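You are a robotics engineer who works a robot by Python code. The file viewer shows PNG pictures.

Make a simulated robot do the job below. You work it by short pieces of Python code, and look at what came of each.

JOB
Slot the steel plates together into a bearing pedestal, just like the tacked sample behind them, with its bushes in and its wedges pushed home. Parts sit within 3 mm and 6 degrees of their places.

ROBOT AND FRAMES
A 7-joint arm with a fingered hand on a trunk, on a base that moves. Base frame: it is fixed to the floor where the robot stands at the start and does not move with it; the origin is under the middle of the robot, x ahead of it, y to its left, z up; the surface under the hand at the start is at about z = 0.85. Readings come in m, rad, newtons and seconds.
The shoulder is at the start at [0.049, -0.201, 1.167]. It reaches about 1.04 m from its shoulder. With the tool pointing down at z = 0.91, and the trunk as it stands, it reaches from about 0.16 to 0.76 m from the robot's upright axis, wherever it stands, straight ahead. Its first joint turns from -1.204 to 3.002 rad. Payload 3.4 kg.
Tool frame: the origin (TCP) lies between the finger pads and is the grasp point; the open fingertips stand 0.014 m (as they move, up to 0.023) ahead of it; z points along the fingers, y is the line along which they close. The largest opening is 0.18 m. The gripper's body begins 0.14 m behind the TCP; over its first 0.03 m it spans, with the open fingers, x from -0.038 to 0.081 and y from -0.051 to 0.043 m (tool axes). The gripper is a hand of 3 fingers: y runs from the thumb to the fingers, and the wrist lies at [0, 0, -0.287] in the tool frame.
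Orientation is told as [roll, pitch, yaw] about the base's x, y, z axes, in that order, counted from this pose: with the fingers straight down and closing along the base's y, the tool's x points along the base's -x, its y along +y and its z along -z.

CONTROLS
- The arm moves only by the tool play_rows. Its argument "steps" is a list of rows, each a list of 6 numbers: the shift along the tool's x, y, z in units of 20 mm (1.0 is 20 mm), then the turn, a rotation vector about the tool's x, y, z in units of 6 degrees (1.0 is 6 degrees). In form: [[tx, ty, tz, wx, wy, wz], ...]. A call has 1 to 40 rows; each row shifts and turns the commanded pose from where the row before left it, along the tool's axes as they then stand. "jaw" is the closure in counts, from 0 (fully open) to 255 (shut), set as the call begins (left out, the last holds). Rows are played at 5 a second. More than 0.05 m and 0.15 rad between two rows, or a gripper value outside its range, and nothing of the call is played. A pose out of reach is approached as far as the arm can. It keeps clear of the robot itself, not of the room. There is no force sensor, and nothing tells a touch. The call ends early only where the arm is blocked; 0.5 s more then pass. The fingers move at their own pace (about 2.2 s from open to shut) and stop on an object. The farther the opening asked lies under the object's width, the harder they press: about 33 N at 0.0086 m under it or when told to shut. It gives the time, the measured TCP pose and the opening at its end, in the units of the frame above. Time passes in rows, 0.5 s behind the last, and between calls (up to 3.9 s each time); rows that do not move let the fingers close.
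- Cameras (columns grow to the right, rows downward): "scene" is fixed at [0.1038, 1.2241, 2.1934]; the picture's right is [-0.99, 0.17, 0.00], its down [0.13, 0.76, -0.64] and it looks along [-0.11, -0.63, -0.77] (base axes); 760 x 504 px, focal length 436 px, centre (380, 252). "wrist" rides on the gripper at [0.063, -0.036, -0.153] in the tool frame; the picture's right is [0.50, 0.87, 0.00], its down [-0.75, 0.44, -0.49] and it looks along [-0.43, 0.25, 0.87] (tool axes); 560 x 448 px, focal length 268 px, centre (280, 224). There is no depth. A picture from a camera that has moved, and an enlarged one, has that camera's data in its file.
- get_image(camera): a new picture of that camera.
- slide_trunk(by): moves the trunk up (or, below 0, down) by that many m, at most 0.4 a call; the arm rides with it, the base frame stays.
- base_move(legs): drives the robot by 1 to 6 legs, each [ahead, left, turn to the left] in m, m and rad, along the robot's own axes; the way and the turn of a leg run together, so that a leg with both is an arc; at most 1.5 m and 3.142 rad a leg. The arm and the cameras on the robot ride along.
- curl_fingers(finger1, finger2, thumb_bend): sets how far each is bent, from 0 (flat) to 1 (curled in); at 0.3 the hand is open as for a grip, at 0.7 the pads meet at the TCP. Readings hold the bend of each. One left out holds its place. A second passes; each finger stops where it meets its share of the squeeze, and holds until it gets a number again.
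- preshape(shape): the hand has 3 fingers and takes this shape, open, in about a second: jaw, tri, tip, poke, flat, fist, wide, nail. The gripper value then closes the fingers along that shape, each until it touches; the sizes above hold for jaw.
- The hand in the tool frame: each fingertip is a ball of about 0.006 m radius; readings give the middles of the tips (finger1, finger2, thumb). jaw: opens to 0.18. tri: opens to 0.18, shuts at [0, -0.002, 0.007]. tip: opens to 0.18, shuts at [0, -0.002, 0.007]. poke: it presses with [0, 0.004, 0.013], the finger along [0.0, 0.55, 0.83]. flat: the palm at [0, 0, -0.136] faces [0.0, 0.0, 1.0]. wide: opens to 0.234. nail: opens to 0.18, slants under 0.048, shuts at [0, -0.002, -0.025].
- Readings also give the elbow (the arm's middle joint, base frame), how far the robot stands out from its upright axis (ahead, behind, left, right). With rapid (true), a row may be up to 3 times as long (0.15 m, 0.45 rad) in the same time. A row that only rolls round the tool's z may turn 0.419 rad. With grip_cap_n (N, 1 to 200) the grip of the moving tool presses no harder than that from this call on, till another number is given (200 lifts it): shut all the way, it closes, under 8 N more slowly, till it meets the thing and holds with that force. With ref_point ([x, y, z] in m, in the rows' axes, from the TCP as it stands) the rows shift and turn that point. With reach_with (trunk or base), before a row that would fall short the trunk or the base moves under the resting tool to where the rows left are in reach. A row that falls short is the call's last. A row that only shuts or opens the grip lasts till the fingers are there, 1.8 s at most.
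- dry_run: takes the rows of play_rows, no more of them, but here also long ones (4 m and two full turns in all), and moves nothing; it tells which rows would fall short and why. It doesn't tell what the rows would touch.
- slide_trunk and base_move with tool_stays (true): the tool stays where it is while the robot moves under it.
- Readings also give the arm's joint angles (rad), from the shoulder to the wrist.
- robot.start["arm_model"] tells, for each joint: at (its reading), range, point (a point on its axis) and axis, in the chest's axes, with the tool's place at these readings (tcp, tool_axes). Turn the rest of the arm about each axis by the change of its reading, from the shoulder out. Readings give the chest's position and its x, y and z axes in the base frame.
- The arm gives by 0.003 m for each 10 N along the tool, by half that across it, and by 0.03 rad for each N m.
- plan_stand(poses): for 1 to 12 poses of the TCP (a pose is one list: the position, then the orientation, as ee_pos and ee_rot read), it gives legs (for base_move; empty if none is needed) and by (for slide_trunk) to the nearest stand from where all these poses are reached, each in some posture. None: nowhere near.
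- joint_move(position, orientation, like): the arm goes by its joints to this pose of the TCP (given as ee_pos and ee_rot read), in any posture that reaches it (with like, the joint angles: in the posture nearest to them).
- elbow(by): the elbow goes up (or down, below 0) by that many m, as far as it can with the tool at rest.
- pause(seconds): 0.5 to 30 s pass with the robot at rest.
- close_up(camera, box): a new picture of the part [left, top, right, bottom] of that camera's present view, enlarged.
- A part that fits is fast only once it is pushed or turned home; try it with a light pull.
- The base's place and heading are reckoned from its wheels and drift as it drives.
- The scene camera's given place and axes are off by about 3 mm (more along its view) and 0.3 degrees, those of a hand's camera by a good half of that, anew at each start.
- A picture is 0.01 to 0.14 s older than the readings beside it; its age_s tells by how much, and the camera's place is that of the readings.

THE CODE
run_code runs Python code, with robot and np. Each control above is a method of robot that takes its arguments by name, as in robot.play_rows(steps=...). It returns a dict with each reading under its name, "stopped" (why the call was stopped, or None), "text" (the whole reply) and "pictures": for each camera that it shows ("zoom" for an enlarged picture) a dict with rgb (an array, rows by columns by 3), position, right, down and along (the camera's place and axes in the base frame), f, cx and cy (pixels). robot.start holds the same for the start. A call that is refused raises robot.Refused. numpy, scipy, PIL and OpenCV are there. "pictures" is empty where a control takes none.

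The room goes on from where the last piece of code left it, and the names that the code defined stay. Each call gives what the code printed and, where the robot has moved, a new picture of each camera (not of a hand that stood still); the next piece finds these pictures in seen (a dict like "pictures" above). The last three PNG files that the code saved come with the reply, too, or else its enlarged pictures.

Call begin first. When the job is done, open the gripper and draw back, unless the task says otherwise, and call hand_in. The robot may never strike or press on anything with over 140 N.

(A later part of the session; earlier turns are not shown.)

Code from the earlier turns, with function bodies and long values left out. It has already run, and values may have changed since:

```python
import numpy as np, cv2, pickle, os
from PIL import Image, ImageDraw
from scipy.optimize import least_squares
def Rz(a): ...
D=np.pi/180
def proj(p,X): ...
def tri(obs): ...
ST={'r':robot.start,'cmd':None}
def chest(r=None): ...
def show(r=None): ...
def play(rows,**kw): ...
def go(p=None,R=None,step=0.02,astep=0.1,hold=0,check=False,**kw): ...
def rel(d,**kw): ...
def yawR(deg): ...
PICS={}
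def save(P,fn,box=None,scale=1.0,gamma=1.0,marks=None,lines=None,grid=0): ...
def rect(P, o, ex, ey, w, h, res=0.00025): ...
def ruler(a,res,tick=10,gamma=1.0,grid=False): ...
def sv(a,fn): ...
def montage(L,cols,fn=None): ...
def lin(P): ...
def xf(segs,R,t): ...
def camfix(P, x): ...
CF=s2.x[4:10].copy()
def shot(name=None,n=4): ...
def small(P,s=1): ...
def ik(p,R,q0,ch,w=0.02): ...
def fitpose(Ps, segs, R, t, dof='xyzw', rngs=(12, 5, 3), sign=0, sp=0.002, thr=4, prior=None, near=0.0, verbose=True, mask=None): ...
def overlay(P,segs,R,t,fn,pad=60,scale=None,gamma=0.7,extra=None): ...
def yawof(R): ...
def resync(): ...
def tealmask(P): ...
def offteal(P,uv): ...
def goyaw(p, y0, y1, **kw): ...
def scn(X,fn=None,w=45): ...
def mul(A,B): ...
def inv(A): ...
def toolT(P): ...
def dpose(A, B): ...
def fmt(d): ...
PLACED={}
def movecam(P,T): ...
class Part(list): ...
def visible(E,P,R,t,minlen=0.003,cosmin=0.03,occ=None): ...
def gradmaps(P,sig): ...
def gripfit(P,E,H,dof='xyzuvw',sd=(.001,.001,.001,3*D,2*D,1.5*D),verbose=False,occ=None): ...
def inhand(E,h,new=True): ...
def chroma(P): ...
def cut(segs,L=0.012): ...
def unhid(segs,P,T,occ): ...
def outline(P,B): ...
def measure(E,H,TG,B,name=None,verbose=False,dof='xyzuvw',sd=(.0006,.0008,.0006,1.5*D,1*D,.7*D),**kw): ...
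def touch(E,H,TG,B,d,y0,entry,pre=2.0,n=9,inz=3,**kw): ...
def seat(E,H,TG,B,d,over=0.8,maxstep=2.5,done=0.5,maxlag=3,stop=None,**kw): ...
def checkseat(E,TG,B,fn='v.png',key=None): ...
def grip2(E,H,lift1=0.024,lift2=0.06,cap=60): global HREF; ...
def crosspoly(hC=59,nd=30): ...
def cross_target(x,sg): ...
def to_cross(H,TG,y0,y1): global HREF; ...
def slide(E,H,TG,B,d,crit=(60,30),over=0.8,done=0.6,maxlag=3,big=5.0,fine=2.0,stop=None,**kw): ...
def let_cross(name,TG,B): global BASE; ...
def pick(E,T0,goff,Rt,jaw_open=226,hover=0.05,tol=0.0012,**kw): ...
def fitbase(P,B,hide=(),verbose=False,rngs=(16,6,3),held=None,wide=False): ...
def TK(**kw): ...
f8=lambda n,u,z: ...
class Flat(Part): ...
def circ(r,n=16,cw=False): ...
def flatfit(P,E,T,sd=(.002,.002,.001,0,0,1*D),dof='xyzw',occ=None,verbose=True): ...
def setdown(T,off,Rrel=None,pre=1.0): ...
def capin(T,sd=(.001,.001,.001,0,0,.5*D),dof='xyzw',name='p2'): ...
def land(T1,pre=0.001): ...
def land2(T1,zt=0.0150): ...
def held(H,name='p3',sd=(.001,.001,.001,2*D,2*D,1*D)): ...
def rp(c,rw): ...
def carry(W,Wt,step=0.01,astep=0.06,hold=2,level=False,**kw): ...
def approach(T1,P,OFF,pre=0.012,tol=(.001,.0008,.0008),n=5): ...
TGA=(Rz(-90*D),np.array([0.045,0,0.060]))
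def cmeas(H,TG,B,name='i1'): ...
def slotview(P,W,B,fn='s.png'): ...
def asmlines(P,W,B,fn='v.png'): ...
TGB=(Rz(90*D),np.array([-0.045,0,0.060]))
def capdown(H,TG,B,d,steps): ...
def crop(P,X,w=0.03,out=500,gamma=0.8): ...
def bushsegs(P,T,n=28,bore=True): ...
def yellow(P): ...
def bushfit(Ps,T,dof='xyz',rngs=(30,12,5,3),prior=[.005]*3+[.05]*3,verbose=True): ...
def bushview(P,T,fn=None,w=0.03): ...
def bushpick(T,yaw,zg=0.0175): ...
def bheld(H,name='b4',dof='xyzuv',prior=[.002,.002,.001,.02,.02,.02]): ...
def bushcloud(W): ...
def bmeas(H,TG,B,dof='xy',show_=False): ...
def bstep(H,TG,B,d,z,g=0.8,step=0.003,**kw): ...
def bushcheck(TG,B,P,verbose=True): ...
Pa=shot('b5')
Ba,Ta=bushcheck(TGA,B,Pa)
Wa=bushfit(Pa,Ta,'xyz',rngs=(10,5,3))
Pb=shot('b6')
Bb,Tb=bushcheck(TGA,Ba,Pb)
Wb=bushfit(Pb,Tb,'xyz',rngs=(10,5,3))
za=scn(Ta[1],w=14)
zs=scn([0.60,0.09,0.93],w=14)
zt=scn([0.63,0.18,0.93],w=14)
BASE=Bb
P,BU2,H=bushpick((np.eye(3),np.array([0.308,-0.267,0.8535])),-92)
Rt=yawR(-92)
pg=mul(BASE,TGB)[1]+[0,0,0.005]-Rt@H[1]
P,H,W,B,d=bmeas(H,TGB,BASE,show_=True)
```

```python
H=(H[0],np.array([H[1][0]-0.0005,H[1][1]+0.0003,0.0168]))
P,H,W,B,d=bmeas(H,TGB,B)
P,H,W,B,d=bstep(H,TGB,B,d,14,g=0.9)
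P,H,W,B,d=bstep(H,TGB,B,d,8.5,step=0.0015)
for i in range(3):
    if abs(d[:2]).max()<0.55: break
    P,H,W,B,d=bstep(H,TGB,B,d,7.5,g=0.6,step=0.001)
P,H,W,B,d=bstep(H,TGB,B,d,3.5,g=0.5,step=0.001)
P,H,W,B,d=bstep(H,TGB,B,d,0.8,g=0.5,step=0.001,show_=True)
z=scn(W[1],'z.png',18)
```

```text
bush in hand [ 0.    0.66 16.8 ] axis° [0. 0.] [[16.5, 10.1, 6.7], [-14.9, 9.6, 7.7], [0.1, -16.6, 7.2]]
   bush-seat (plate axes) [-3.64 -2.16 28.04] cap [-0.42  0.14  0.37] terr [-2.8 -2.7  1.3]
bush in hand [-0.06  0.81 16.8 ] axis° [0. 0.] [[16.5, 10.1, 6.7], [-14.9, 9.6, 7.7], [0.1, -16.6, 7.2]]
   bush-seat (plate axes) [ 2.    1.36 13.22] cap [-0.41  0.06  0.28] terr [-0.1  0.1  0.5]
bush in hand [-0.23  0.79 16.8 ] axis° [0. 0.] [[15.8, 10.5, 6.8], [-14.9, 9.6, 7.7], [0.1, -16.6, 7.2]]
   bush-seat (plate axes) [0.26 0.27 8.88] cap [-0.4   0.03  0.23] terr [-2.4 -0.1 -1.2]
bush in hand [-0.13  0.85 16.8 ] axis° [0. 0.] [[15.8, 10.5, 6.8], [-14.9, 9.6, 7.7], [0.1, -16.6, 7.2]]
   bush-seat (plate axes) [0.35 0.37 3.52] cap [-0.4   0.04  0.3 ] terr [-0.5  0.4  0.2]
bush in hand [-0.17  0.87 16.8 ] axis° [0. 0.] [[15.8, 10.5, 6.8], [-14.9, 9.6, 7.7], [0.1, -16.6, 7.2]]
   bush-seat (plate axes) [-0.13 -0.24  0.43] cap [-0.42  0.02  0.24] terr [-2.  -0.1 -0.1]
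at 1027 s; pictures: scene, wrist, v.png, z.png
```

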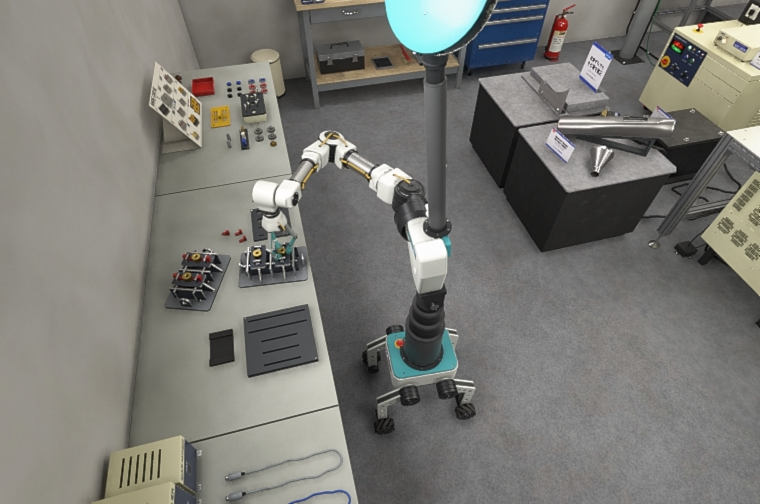

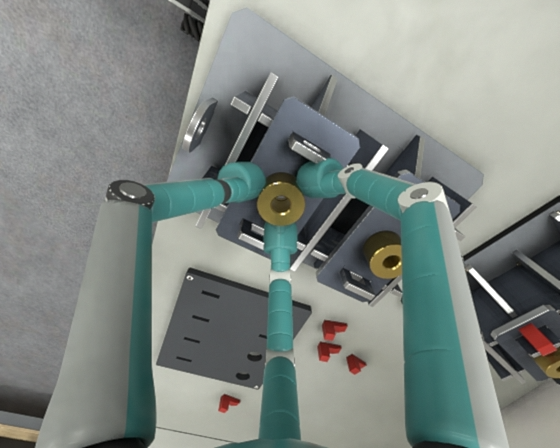

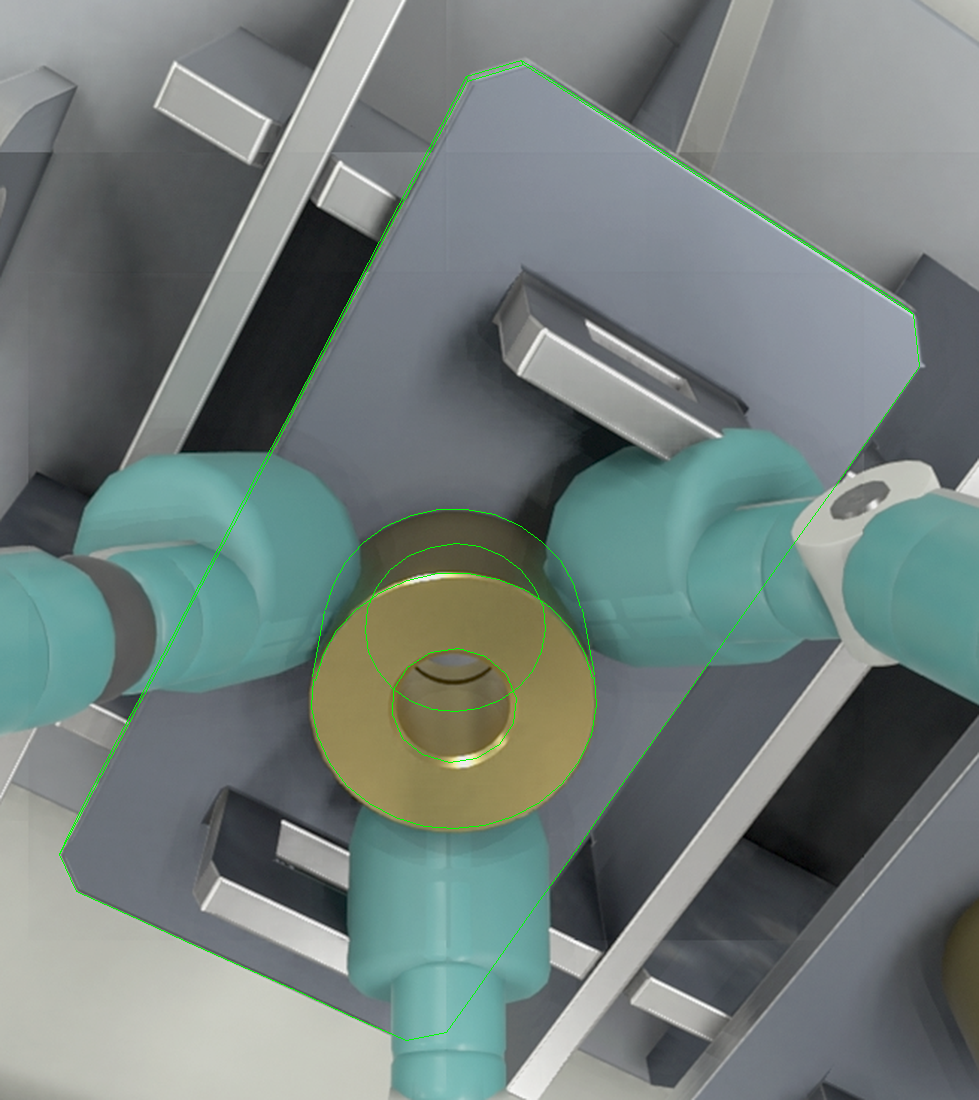

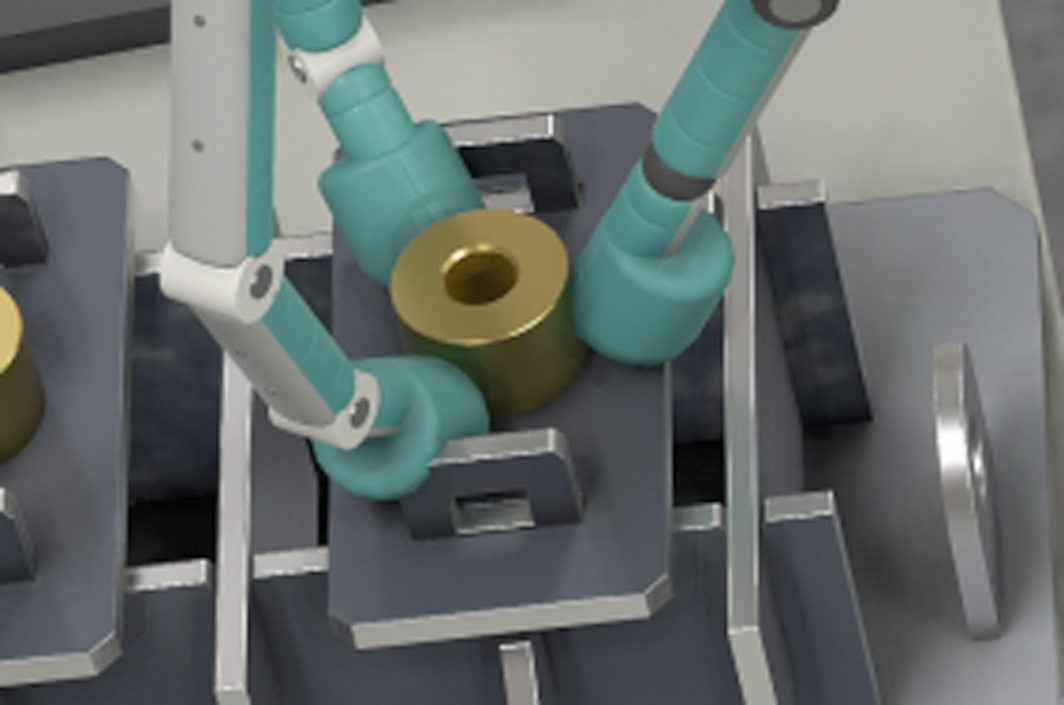

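```python
P,H,W,B,d=bstep(H,TGB,B,d,-2.2,g=0.0,step=0.001)
rel([0,0,0.0015],step=0.001)
r=play([[0]*6]*3,jaw=204)
rel([0,0,0.022],step=0.004); rel([0,0,0.035],step=0.01,hold=1,jaw=60)
Pa=shot('b5'); Ba,Ta=bushcheck(TGB,B,Pa)
Wa=bushfit(Pa,Ta,'xyz',rngs=(10,5,3)); print('one view',fmt(dpose(Wa,Ta)))
BASE=Ba
resync(); go([0.45,-0.09,0.985],yawR(-92),check=True); go([0.46,-0.075,0.93],hold=2)
z=scn(BASE[1]+[0,0,0.08],'z.png',28)
Pw1=shot('w1'); save(Pw1,'v.png',box=[700,400,1700,1300],gamma=0.8,grid=100)
```

```text
bush in hand [ 0.01  0.77 16.8 ] axis° [0. 0.] [[16.4, 8.5, 6.7], [-13.9, 9.0, 6.4], [0.1, -16.6, 7.2]]
   bush-seat (plate axes) [-0.14 -0.58 -1.28] cap [-0.42  0.01  0.25] terr [-0.5 -0.6 -0.2]
fit d(mm) [ 0.06 -0.07 -0.11] turn° [0. 0. 0.] n [80, 47] inl 0.64 med 0.66
one view mm [ 0.3  -0.61  0.24] deg [0. 0. 0.]
at 1038 s; pictures: scene, wrist, z.png, v.png
```

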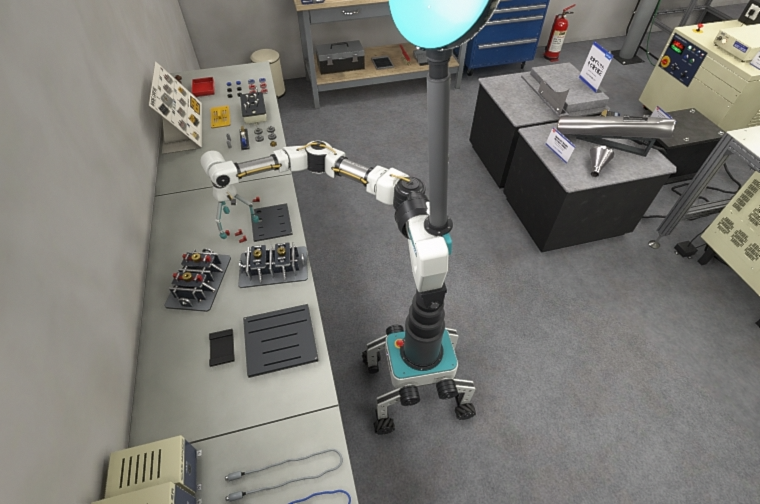

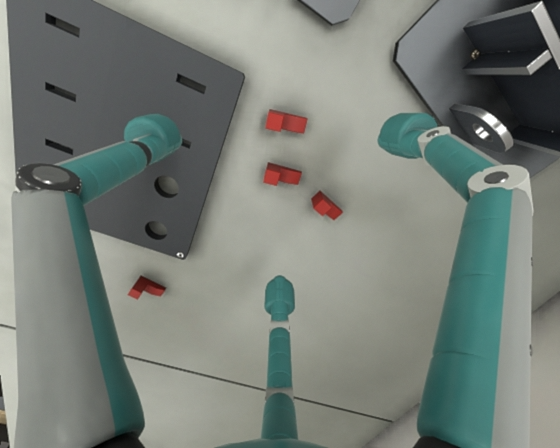

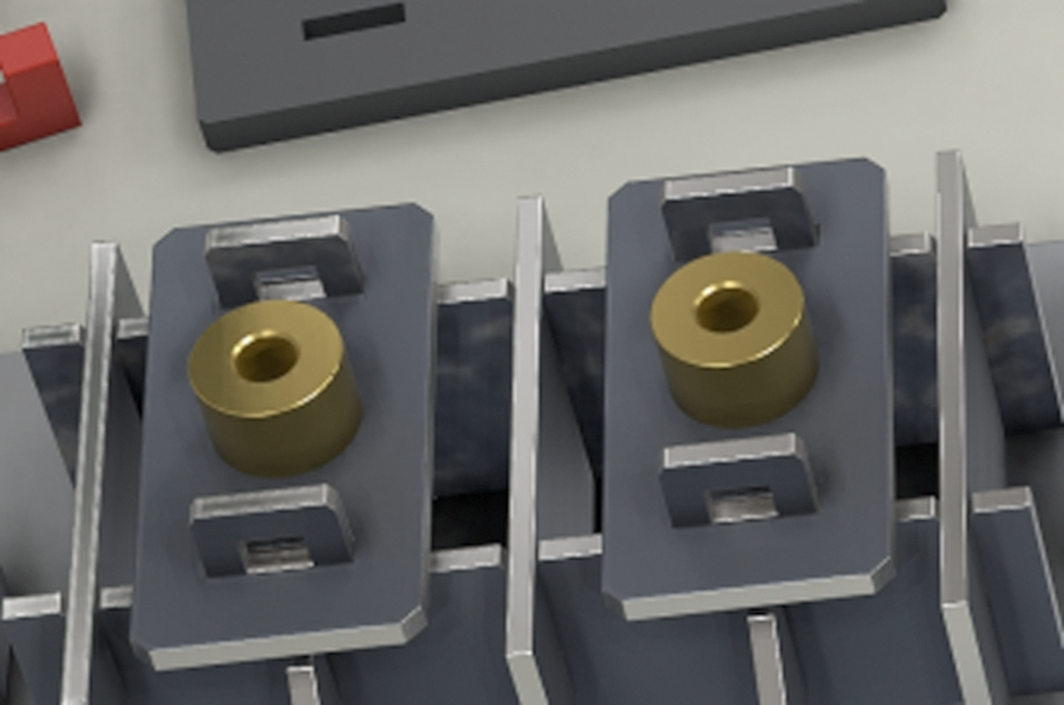

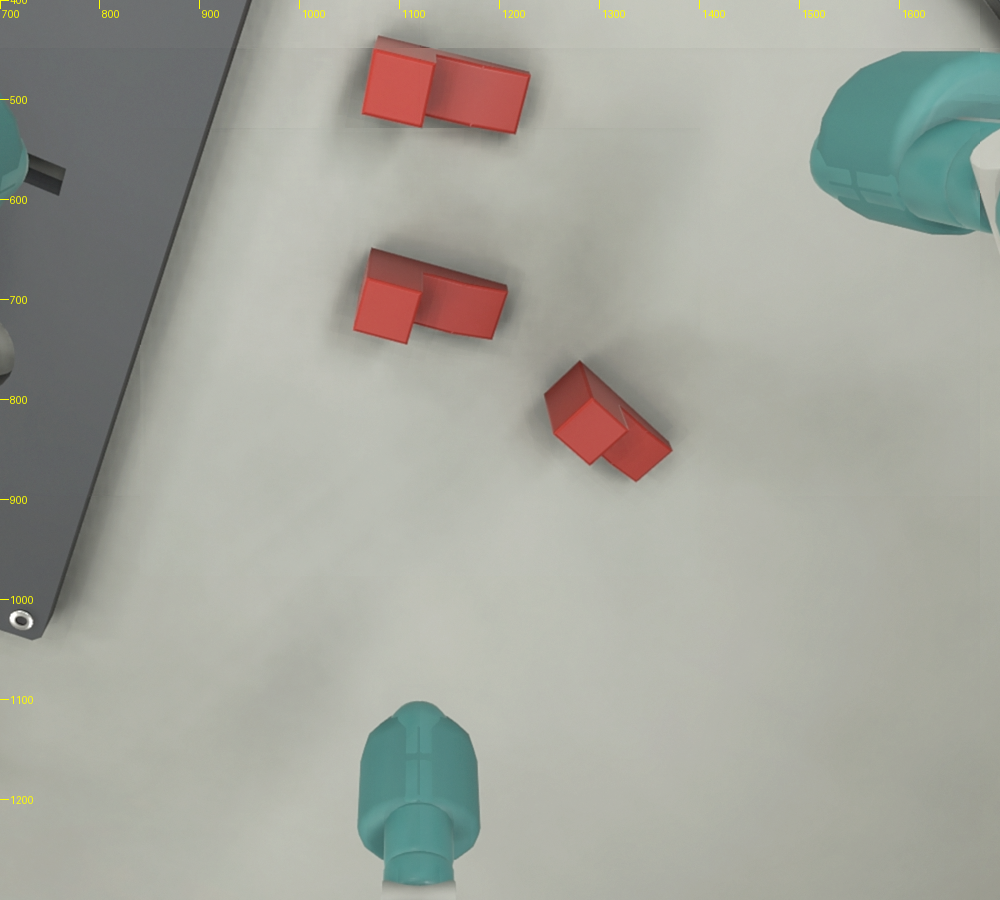

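```python
XW=[[0.45,-0.04,0.858],[0.467,-0.08,0.858],[0.517,-0.087,0.858],[0.397,-0.27,0.858]]
zs=[scn(x,w=10) for x in XW]
montage([crop(Pw1,x,0.026,460,0.7) for x in XW]+[crop(z_,x,0.026,460,0.7) for z_,x in zip(zs,XW)],4,'m.png')
```

```text
at 1038 s; pictures: m.png
```

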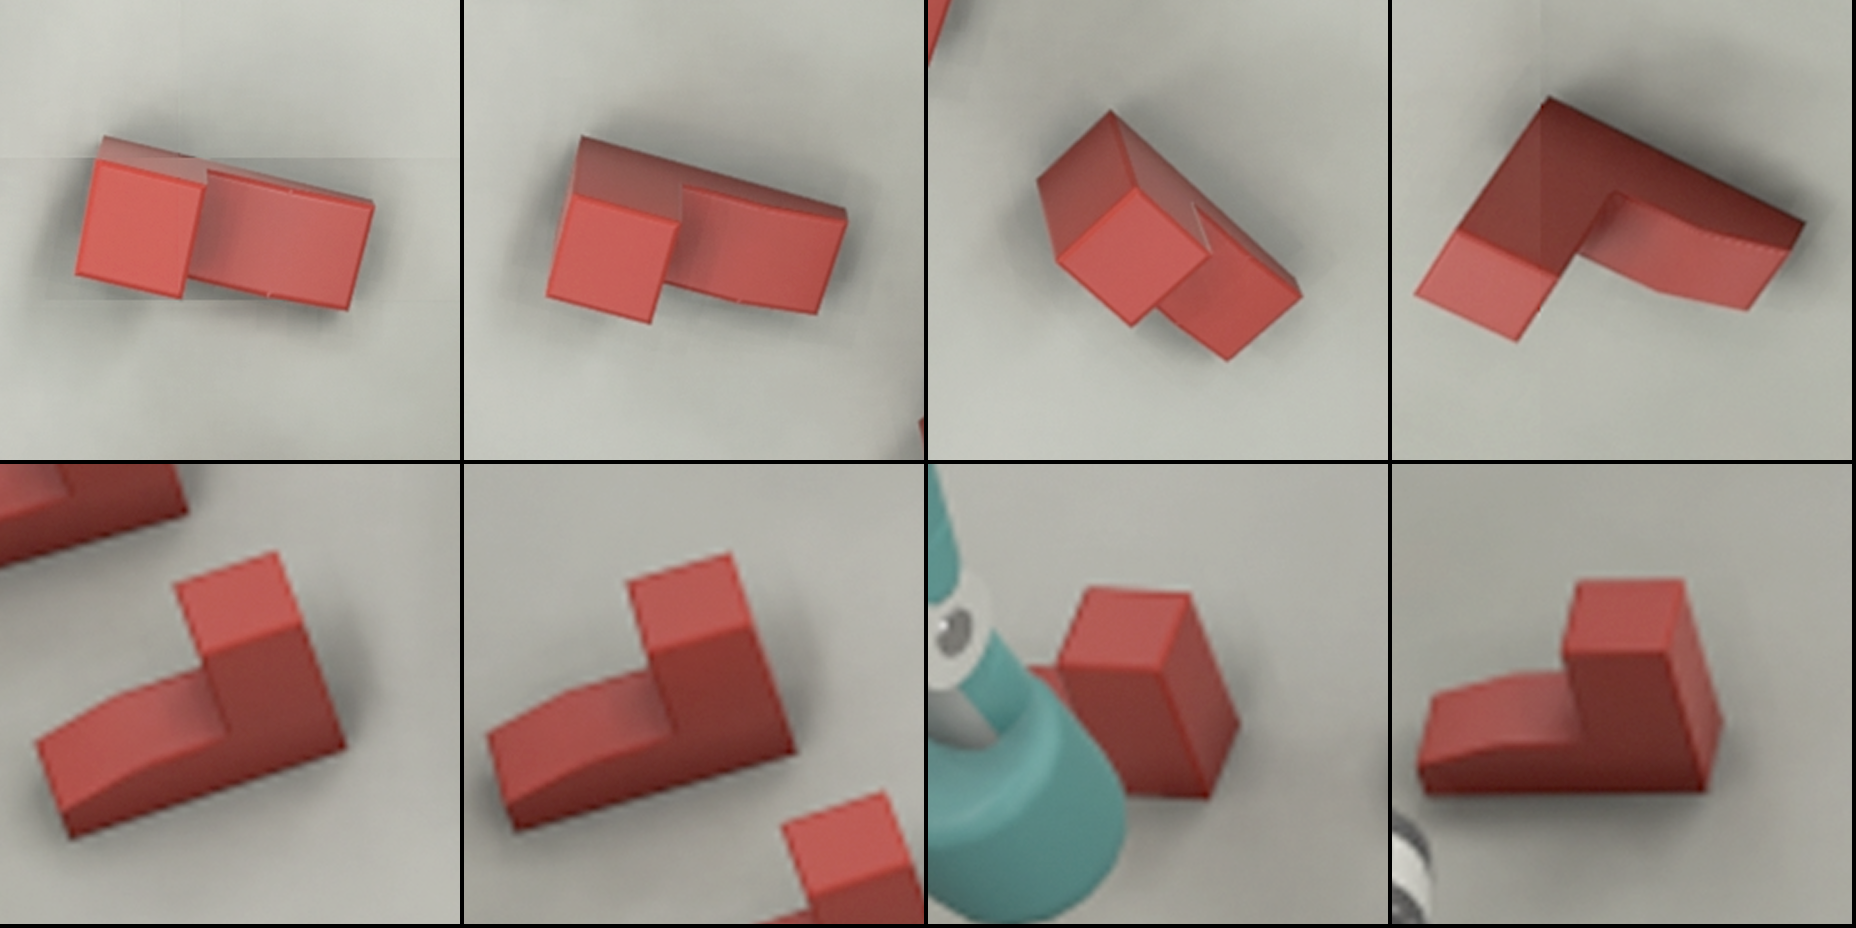

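```python
def wpoly(p):
    a,L,h,h1,xk,h2,h3,w=p   # origin: bottom, under the head's inner face; +x toward the tip
    return [(-a,0),(L,0),(L,h3),(xk,h2),(0,h1),(0,h),(-a,h)],w
def cropinv(P,X,uv,w=0.026,out=460):
    u=proj(P,X); s=w*P['f']/((np.array(X)-P['position'])@P['along']); return u+(np.array(uv,float)-out/2)*2*s/out
# corner clicks: (vertex index, side), pixel in the montage tile
clk=[[((6,1),(97,161)),((5,1),(206,185)),((5,-1),(182,299)),((6,-1),(76,275)),((0,1),(104,136)),((4,1),(208,170)),((2,1),(375,208)),((2,-1),(348,311)),((1,1),(372,200)),((3,1),(292,191)),((3,-1),(270,296))],
[((6,1),(110,194)),((5,1),(216,222)),((5,-1),(187,324)),((6,-1),(83,297)),((0,1),(118,135)),((4,1),(219,185)),((2,1),(383,222)),((2,-1),(353,315)),((1,1),(382,208)),((3,-1),(275,302))],
[((6,1),(208,187)),((5,1),(283,252)),((5,-1),(203,327)),((6,-1),(129,261)),((0,1),(183,110)),((0,-1),(109,180)),((2,1),(375,296)),((2,-1),(299,361)),((4,1),(269,206))],
[((6,1),(68,232)),((5,1),(168,276)),((5,-1),(125,342)),((6,-1),(22,295)),((0,1),(157,96)),((4,1),(225,193)),((2,1),(396,250)),((2,-1),(355,311)),((1,1),(413,223)),((3,-1),(267,291)),((3,1),(313,233))]]
def wres(x):
    poly,w=wpoly(x[:8]); e=[]
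    for i,c in enumerate(clk):
        R=Rz(x[8+3*i+2]*D); t=np.array([x[8+3*i]/1000,x[8+3*i+1]/1000,0.8495])
        for (k,s),uv in c: e+=list(proj(Pw1,R@np.array([poly[k][0],s*w/2,poly[k][1]])/1000+t)-cropinv(Pw1,XW[i],uv))
    return np.array(e)
s=least_squares(wres,[12,20,21,8,10,7.6,4.5,12, 447,-40,15, 465,-80,15, 515,-86,-15, 395,-269,-5])
print(np.round(s.x,2),np.std(s.fun))
WP=s.x[:8]; poly,w=wpoly(WP); WDG=Part(poly,(),w)
WT=[(Rz(s.x[10+3*i]*D),np.array([s.x[8+3*i]/1000,s.x[9+3*i]/1000,0.8495])) for i in range(4)]
ims=[]
for T in WT:
    overlay(Pw1,visible(WDG,Pw1,*T),*T,'tmp.jpg',pad=20,scale=3); ims.append(np.asarray(Image.open('tmp.jpg')))
montage(ims,2,'m.png')
print(PLACED['WA'][0].holes if hasattr(PLACED['WA'][0],'holes') else [ (np.round(a*1000,1),np.round(b*1000,1)) for a,b,_,_ in PLACED['WA'][0][-12:]])
```

```text
[  11.76   19.85   21.48    8.38   10.23    7.5     4.7    11.81  446.14  -41.44   15.54  464.56  -81.9    12.39  517.29  -88.19  -14.3   393.96 -271.1
   -9.01] 0.5823724156745994
[[(-51.5, 65.5), (-51.5, 75.5), (-38.5, 75.5), (-38.5, 65.5)], [(38.5, 65.5), (38.5, 75.5), (51.5, 75.5), (51.5, 65.5)]]
at 1038 s; pictures: m.png
```

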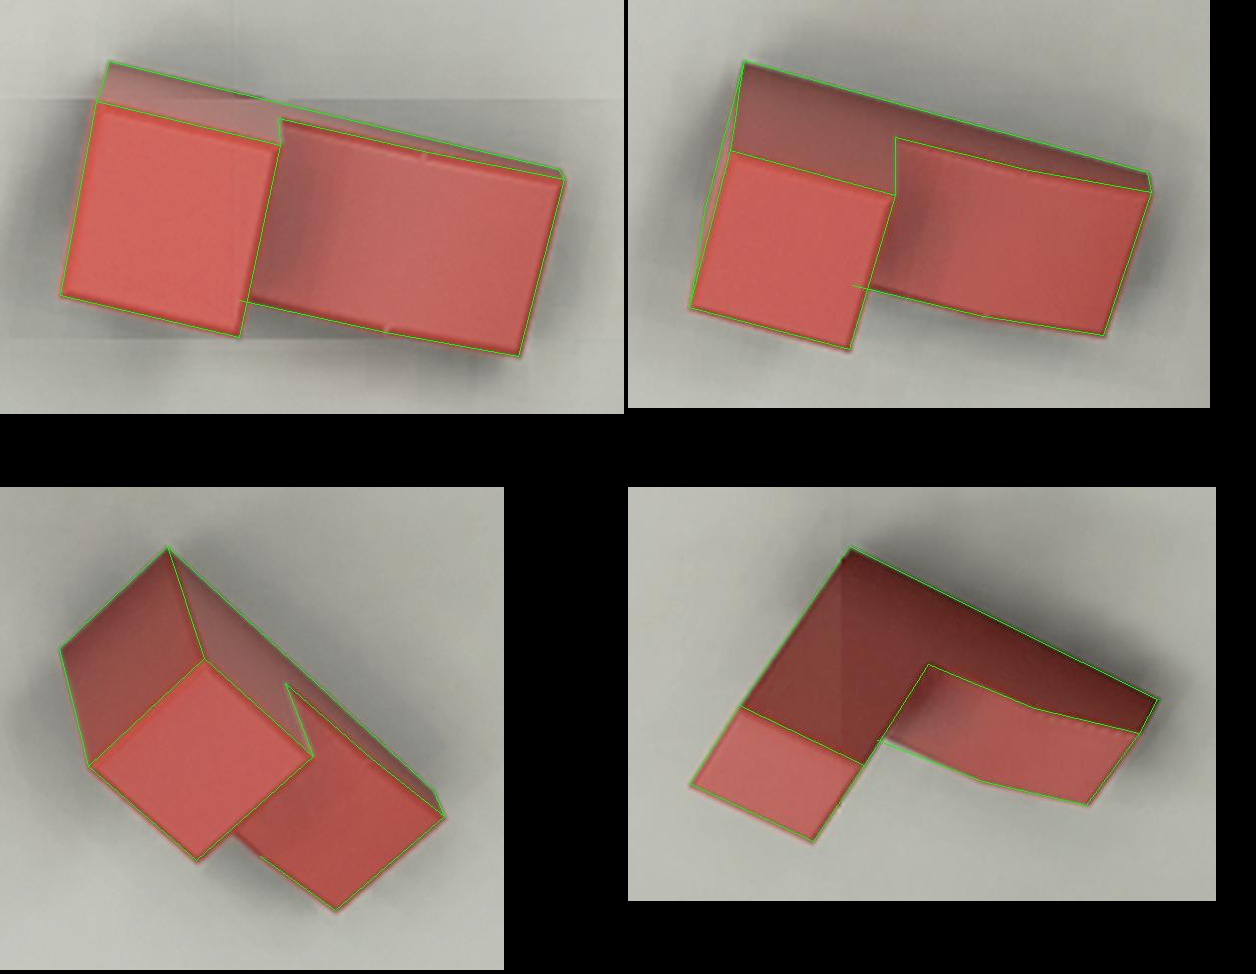

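```python
WDG=Part(*[wpoly([12,20,21.8,8.45,10.2,7.6,4.75,12])[0]],(),12.0)
# mortise faces from the last pictures of the assembly
Pq=PICS['b5']; Bq=BASE
ims=[]
for x,y in((-45,-32.5),(45,-32.5),(-45,37.5),(45,37.5)):
    c=Bq[0]@np.array([x,y,70])/1000+Bq[1]
    ims.append(ruler(rect(Pq,c,Bq[0][:,0],[0,0,-1],0.036,0.034,0.00008),0.00008,tick=5,gamma=0.6,grid=True))
montage(ims,4,'m.png')
montage([small(PICS[k],1.1) for k in('s1','s2','s3')],3,'v.png')
```

```text
at 1038 s; pictures: m.png, v.png
```

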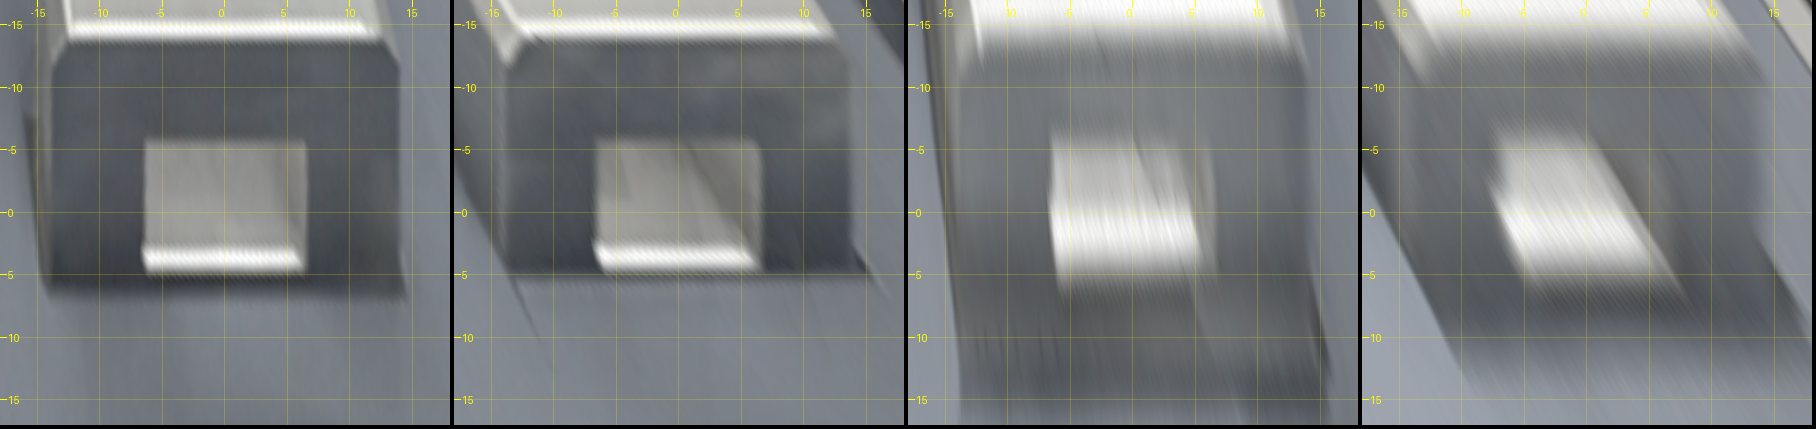

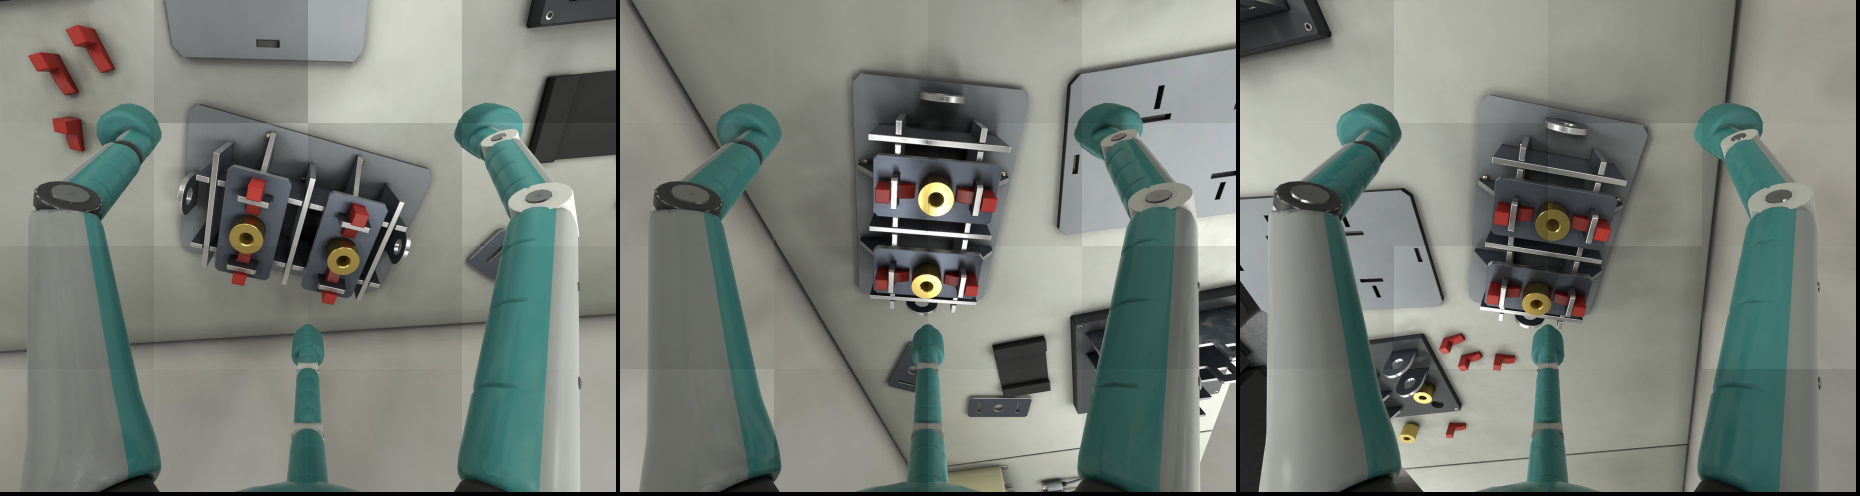

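```python
def prep(k):
    P=PICS[k]
    if 'cmd' not in P: P=camfix(P,CF)
    lin(P); return P
S2,S3,S1=prep('s2'),prep('s3'),prep('s1')
k=2240/616
A,e1=tri([(S2,np.array([936-620,198])*k),(S3,np.array([1553-1240,303])*k)]); Bq_,e2=tri([(S2,np.array([927-620,286])*k),(S3,np.array([1553-1240,224])*k)])
A,e1=tri([(S2,np.array([936-620,198])*k),(S3,np.array([1537-1240,303])*k)])
print(A,Bq_,e1,e2)
ax=Bq_-A; SM=(Rz(np.arctan2(ax[1],ax[0])),np.array([*(A+Bq_)[:2]/2,0.8575]))
SMs=[]
for P_ in(S1,S2,S3):
    b=fitbase(P_,SM,wide=True,verbose=True); SMs.append(b)
ims=[]
for P_,b in zip((S2,S3),SMs[1:]):
    for x in(-45,45):
        c=b[0]@np.array([x,0,85.5])/1000+b[1]
        ims.append(ruler(rect(P_,c,b[0][:,1],b[0][:,0],0.13,0.04,0.00008),0.00008,tick=5,gamma=0.7,grid=True))
montage(ims,1); sv(cv2.resize(montage(ims,1),None,fx=0.9,fy=0.9,interpolation=cv2.INTER_AREA),'m.png')
```

```text
[0.5998 0.0937 0.9398] [0.6234 0.1816 0.9408] [0.38, 0.38] [0.22, 0.22]
search 0.806 [ 1.4  1.8 -0.2] [ 0. -0.  0.]
fit d(mm) [ 0.15 -0.09 -0.42] turn° [0.1  0.08 0.02] n [311, 68] inl 0.84 med 0.39
search 0.879 [ 0.2 -0.3 -0.4] [-0.  0. -0.]
fit d(mm) [ 0.02 -0.16  0.1 ] turn° [ 0.04 -0.02 -0.12] n [302, 169] inl 0.86 med 0.28
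search 0.859 [0.1 0.7 0.2] [-0.   0.  -0.2]
fit d(mm) [ 0.04 -0.2  -0.31] turn° [ 0.02 -0.09 -0.01] n [289, 169] inl 0.90 med 0.28
at 1038 s; pictures: m.png
```

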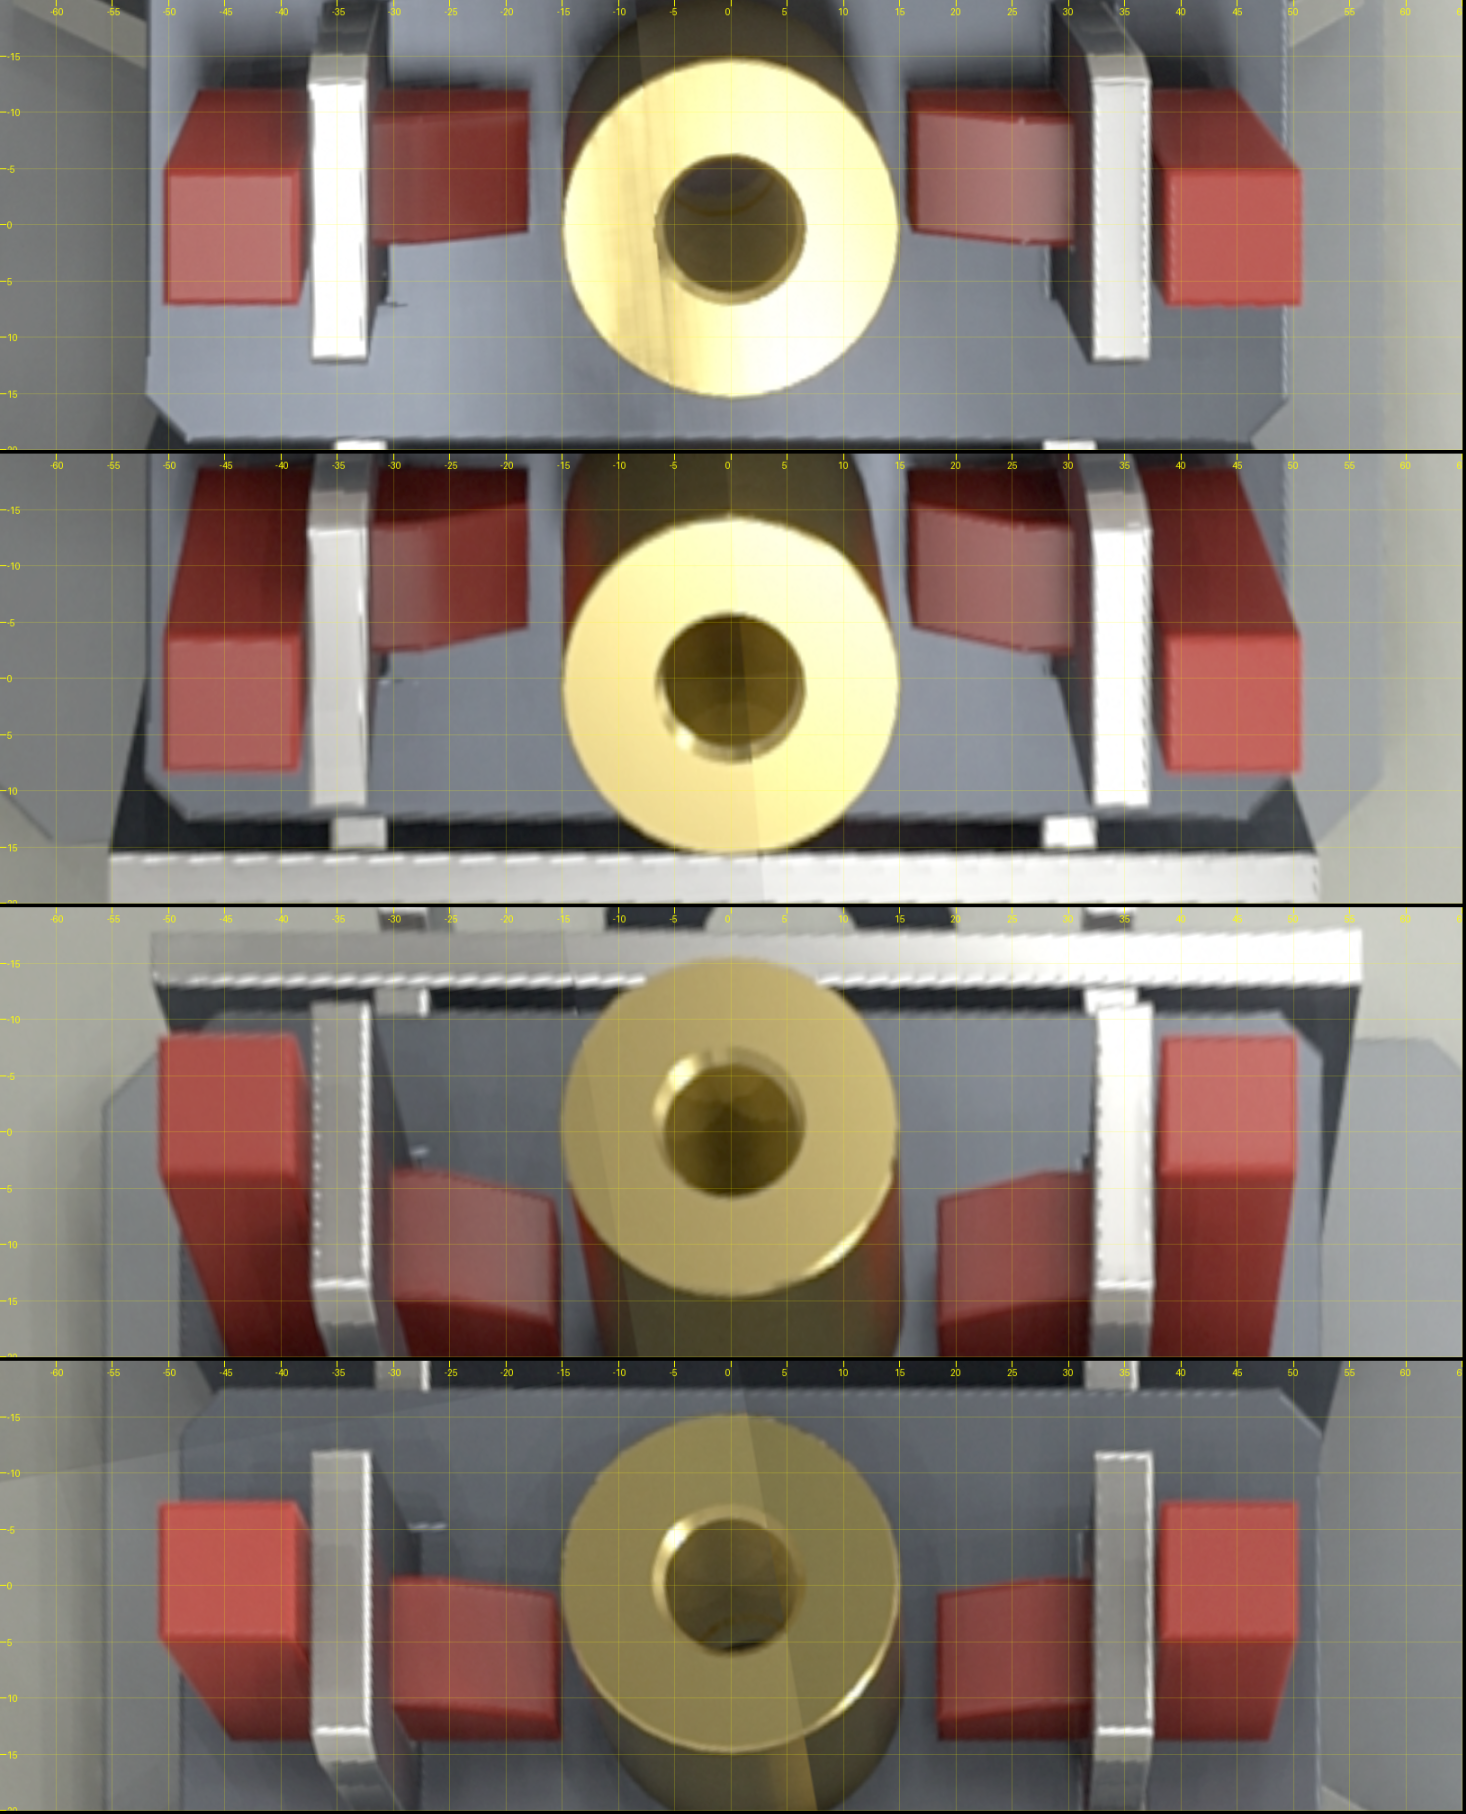

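```python
def red(P):
    if 'Rd' not in P:
        a=cv2.GaussianBlur(P['rgb'].astype(np.float32),(0,0),1.0); P['Rd']=np.clip((a[...,0]-a[...,1])/(a.mean(2)+12),0,0.7)*220
    tealmask(P); Q=dict(P); Q['l']=P['Rd']; return Q
def wsegs(P,T,occ=None):
    c=T[0].T@(np.array(P['position'])-T[1]); sil=[];inn=[]
    for a,b,n1,n2 in WDG:
        v=c-(a+b)/2; v/=np.linalg.norm(v); f=sorted([n1@v,n2@v])
        if f[1]<0.03: continue
        (sil if f[0]<0.03 else inn).extend(cut([(a,b)],0.004))
    def keep(S_):
        if not S_: return S_
        X=np.array([[a+(b-a)*f for f in(.1,.9)] for a,b in S_]).reshape(-1,3); hid=WDG.blocks(X,c)
        for O,(Ro,to) in (occ or []):
            for dx in([0,0,0],[.0005,0,0],[-.0005,0,0],[0,.0005,0],[0,-.0005,0]): hid|=O.blocks((X@T[0].T+T[1]+dx-to)@Ro,Ro.T@(np.array(P['position'])-to))
        return [s for s,h in zip(S_,hid.reshape(-1,2).any(1)) if not h]
    return keep(sil),keep(inn)
def wfit(P,T,dof='xyw',rngs=(24,10,5,3),prior=[.005]*3+[.1]*3,occ=None,verbose=False):
    for k,rng in enumerate(rngs):
        sil,inn=wsegs(P,T,occ); PP=[red(P)]; SS=[sil]
        if rng<=5: PP.append(P); SS.append(inn)
        T=fitpose(PP,SS,*T,dof,rngs=(rng,),mask=offteal,prior=prior,sp=0.001,verbose=verbose and k==len(rngs)-1)
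    return T
def wview(P,T,fn='v.png',occ=None,extra=[],pad=70):
    s=wsegs(P,T,occ); overlay(P,xf(s[0]+s[1],*T)+extra,np.eye(3),np.zeros(3),fn,pad=pad,scale=3.0)
U=np.array([np.cos(-30*D),np.sin(-30*D),0]); HW=(np.c_[U,np.cross([0,0,-1.],U),[0,0,-1.]],U*0.008+[0,0,0.0215])
show()
T=WT[0]; psi=yawof(T[0])-210; Rt=yawR(psi); print(psi,np.round((Rt@HW[0]).T@T[0],3))
resync(); goyaw(T[1]-Rt@HW[1]+[0,0,0.05],-92,psi,jaw=195); show()
P=shot('w2'); T=wfit(P,T,'xyzw',prior=[.005,.005,.001,1,1,.1],verbose=True); print(T[1],yawof(T[0])); WT[0]=T
wview(P,T)
for T_ in WT[1:]:
    Rt=yawR(yawof(T_[0])-210); q,e,m=ik(T_[1]-Rt@HW[1],Rt,np.array(ST['r']['joint angles']),chest()); print(np.round(q,2),round(e,4))
```

```text
t 1038.4 pos [ 0.4618 -0.0744  0.9311] rpy° [ -0.06   0.   -91.96] w 0.139 q [ 1.71  0.8  -1.48  1.17  1.54 -1.7   0.4 ]  
-194.46391024929576 [[ 1. -0.  0.]
 [ 0.  1.  0.]
 [ 0.  0.  1.]]
t 1041.6 pos [ 0.4383 -0.0433  0.9181] rpy° [ -0.06  -0.29 165.64] w 0.0427 q [ 1.7   0.87 -1.49  1.37  1.57 -1.68  2.32]  
fit d(mm) [-0.05 -0.01 -0.24] turn° [0.   0.   0.02] n [109, 34] inl 0.86 med 0.44
[ 0.4439 -0.0422  0.8474] 15.345982296401722
[ 1.7   0.82 -1.64  1.17  1.6  -1.54  2.23] 0.0001
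[ 1.65  0.57 -1.54  0.7   1.54 -1.57  2.47] 0.0001
[ 1.66  1.02 -1.56  0.99  1.56 -1.57  2.23] 0.0001
at 1042 s; pictures: scene, wrist, v.png
```

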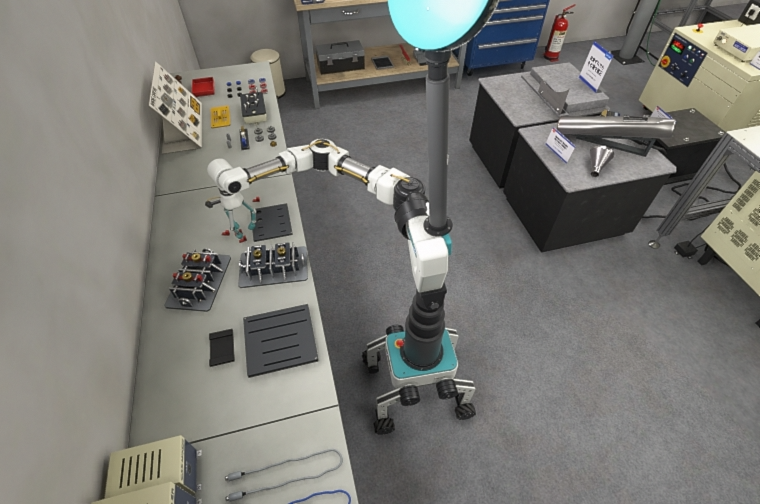

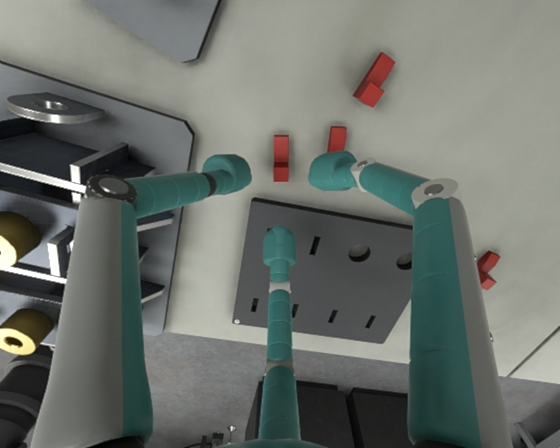

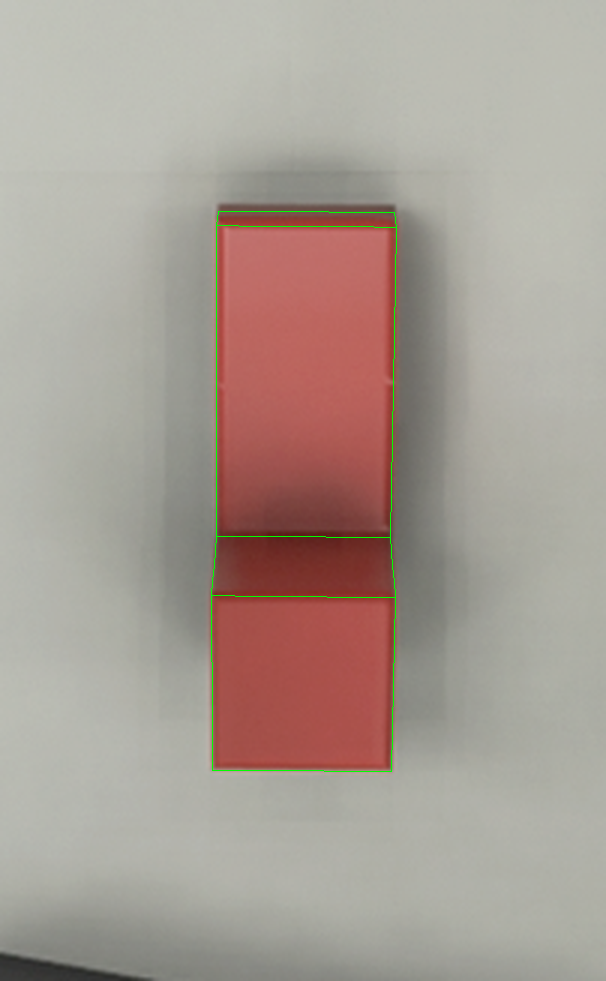

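```python
def wapproach(T,P,zt=0.8485):
    T=wfit(P,(Rz(yawof(T[0])*D),np.array([*T[1][:2],zt])),'xyw',rngs=(12,5,3))
    Rt0,pt=toolT(P); pc,Rc=ST['cmd']; dR=Rz((yawof(T[0])-yawof(Rt0@HW[0]))*D); Rt=dR@Rt0
    go(pc+(T[1]-Rt@HW[1]+[0,0,0.016]-pt),dR@Rc,step=0.008,hold=2,jaw=205)
    for k in range(5):
        P=shot('w3'); T=wfit(P,T,'xyw',rngs=(20,8,4,3)); H=mul(inv(toolT(P)),T); e=H[1]-HW[1]
        print('wedge in tool',fmt(dpose(H,HW)))
        if k>=1 and abs(e[:2]).max()<0.0008 and abs(e[2])<0.0012: break
        if np.linalg.norm(e[:2])>0.006: raise RuntimeError('far')
        if k<4: rel(toolT(P)[0]@(e*[.7,.7,.95]),step=0.004,hold=2)
    return P,T,H
P,T,H=wapproach(T,P)
wview(P,T,pad=110); z=scn(T[1]+[0,0,0.01],'z.png',12)
```

```text
wedge in tool mm [ -0.37  -0.17 -15.77] deg [-0.08  0.09  0.03]
wedge in tool mm [-0.43  1.04 -0.85] deg [-0.17  0.11  0.11]
wedge in tool mm [-0.41  0.69 -1.44] deg [-0.04  0.2   0.14]
wedge in tool mm [0.48 0.27 0.89] deg [-0.19  0.15  0.2 ]
at 1046 s; pictures: scene, wrist, v.png, z.png
```

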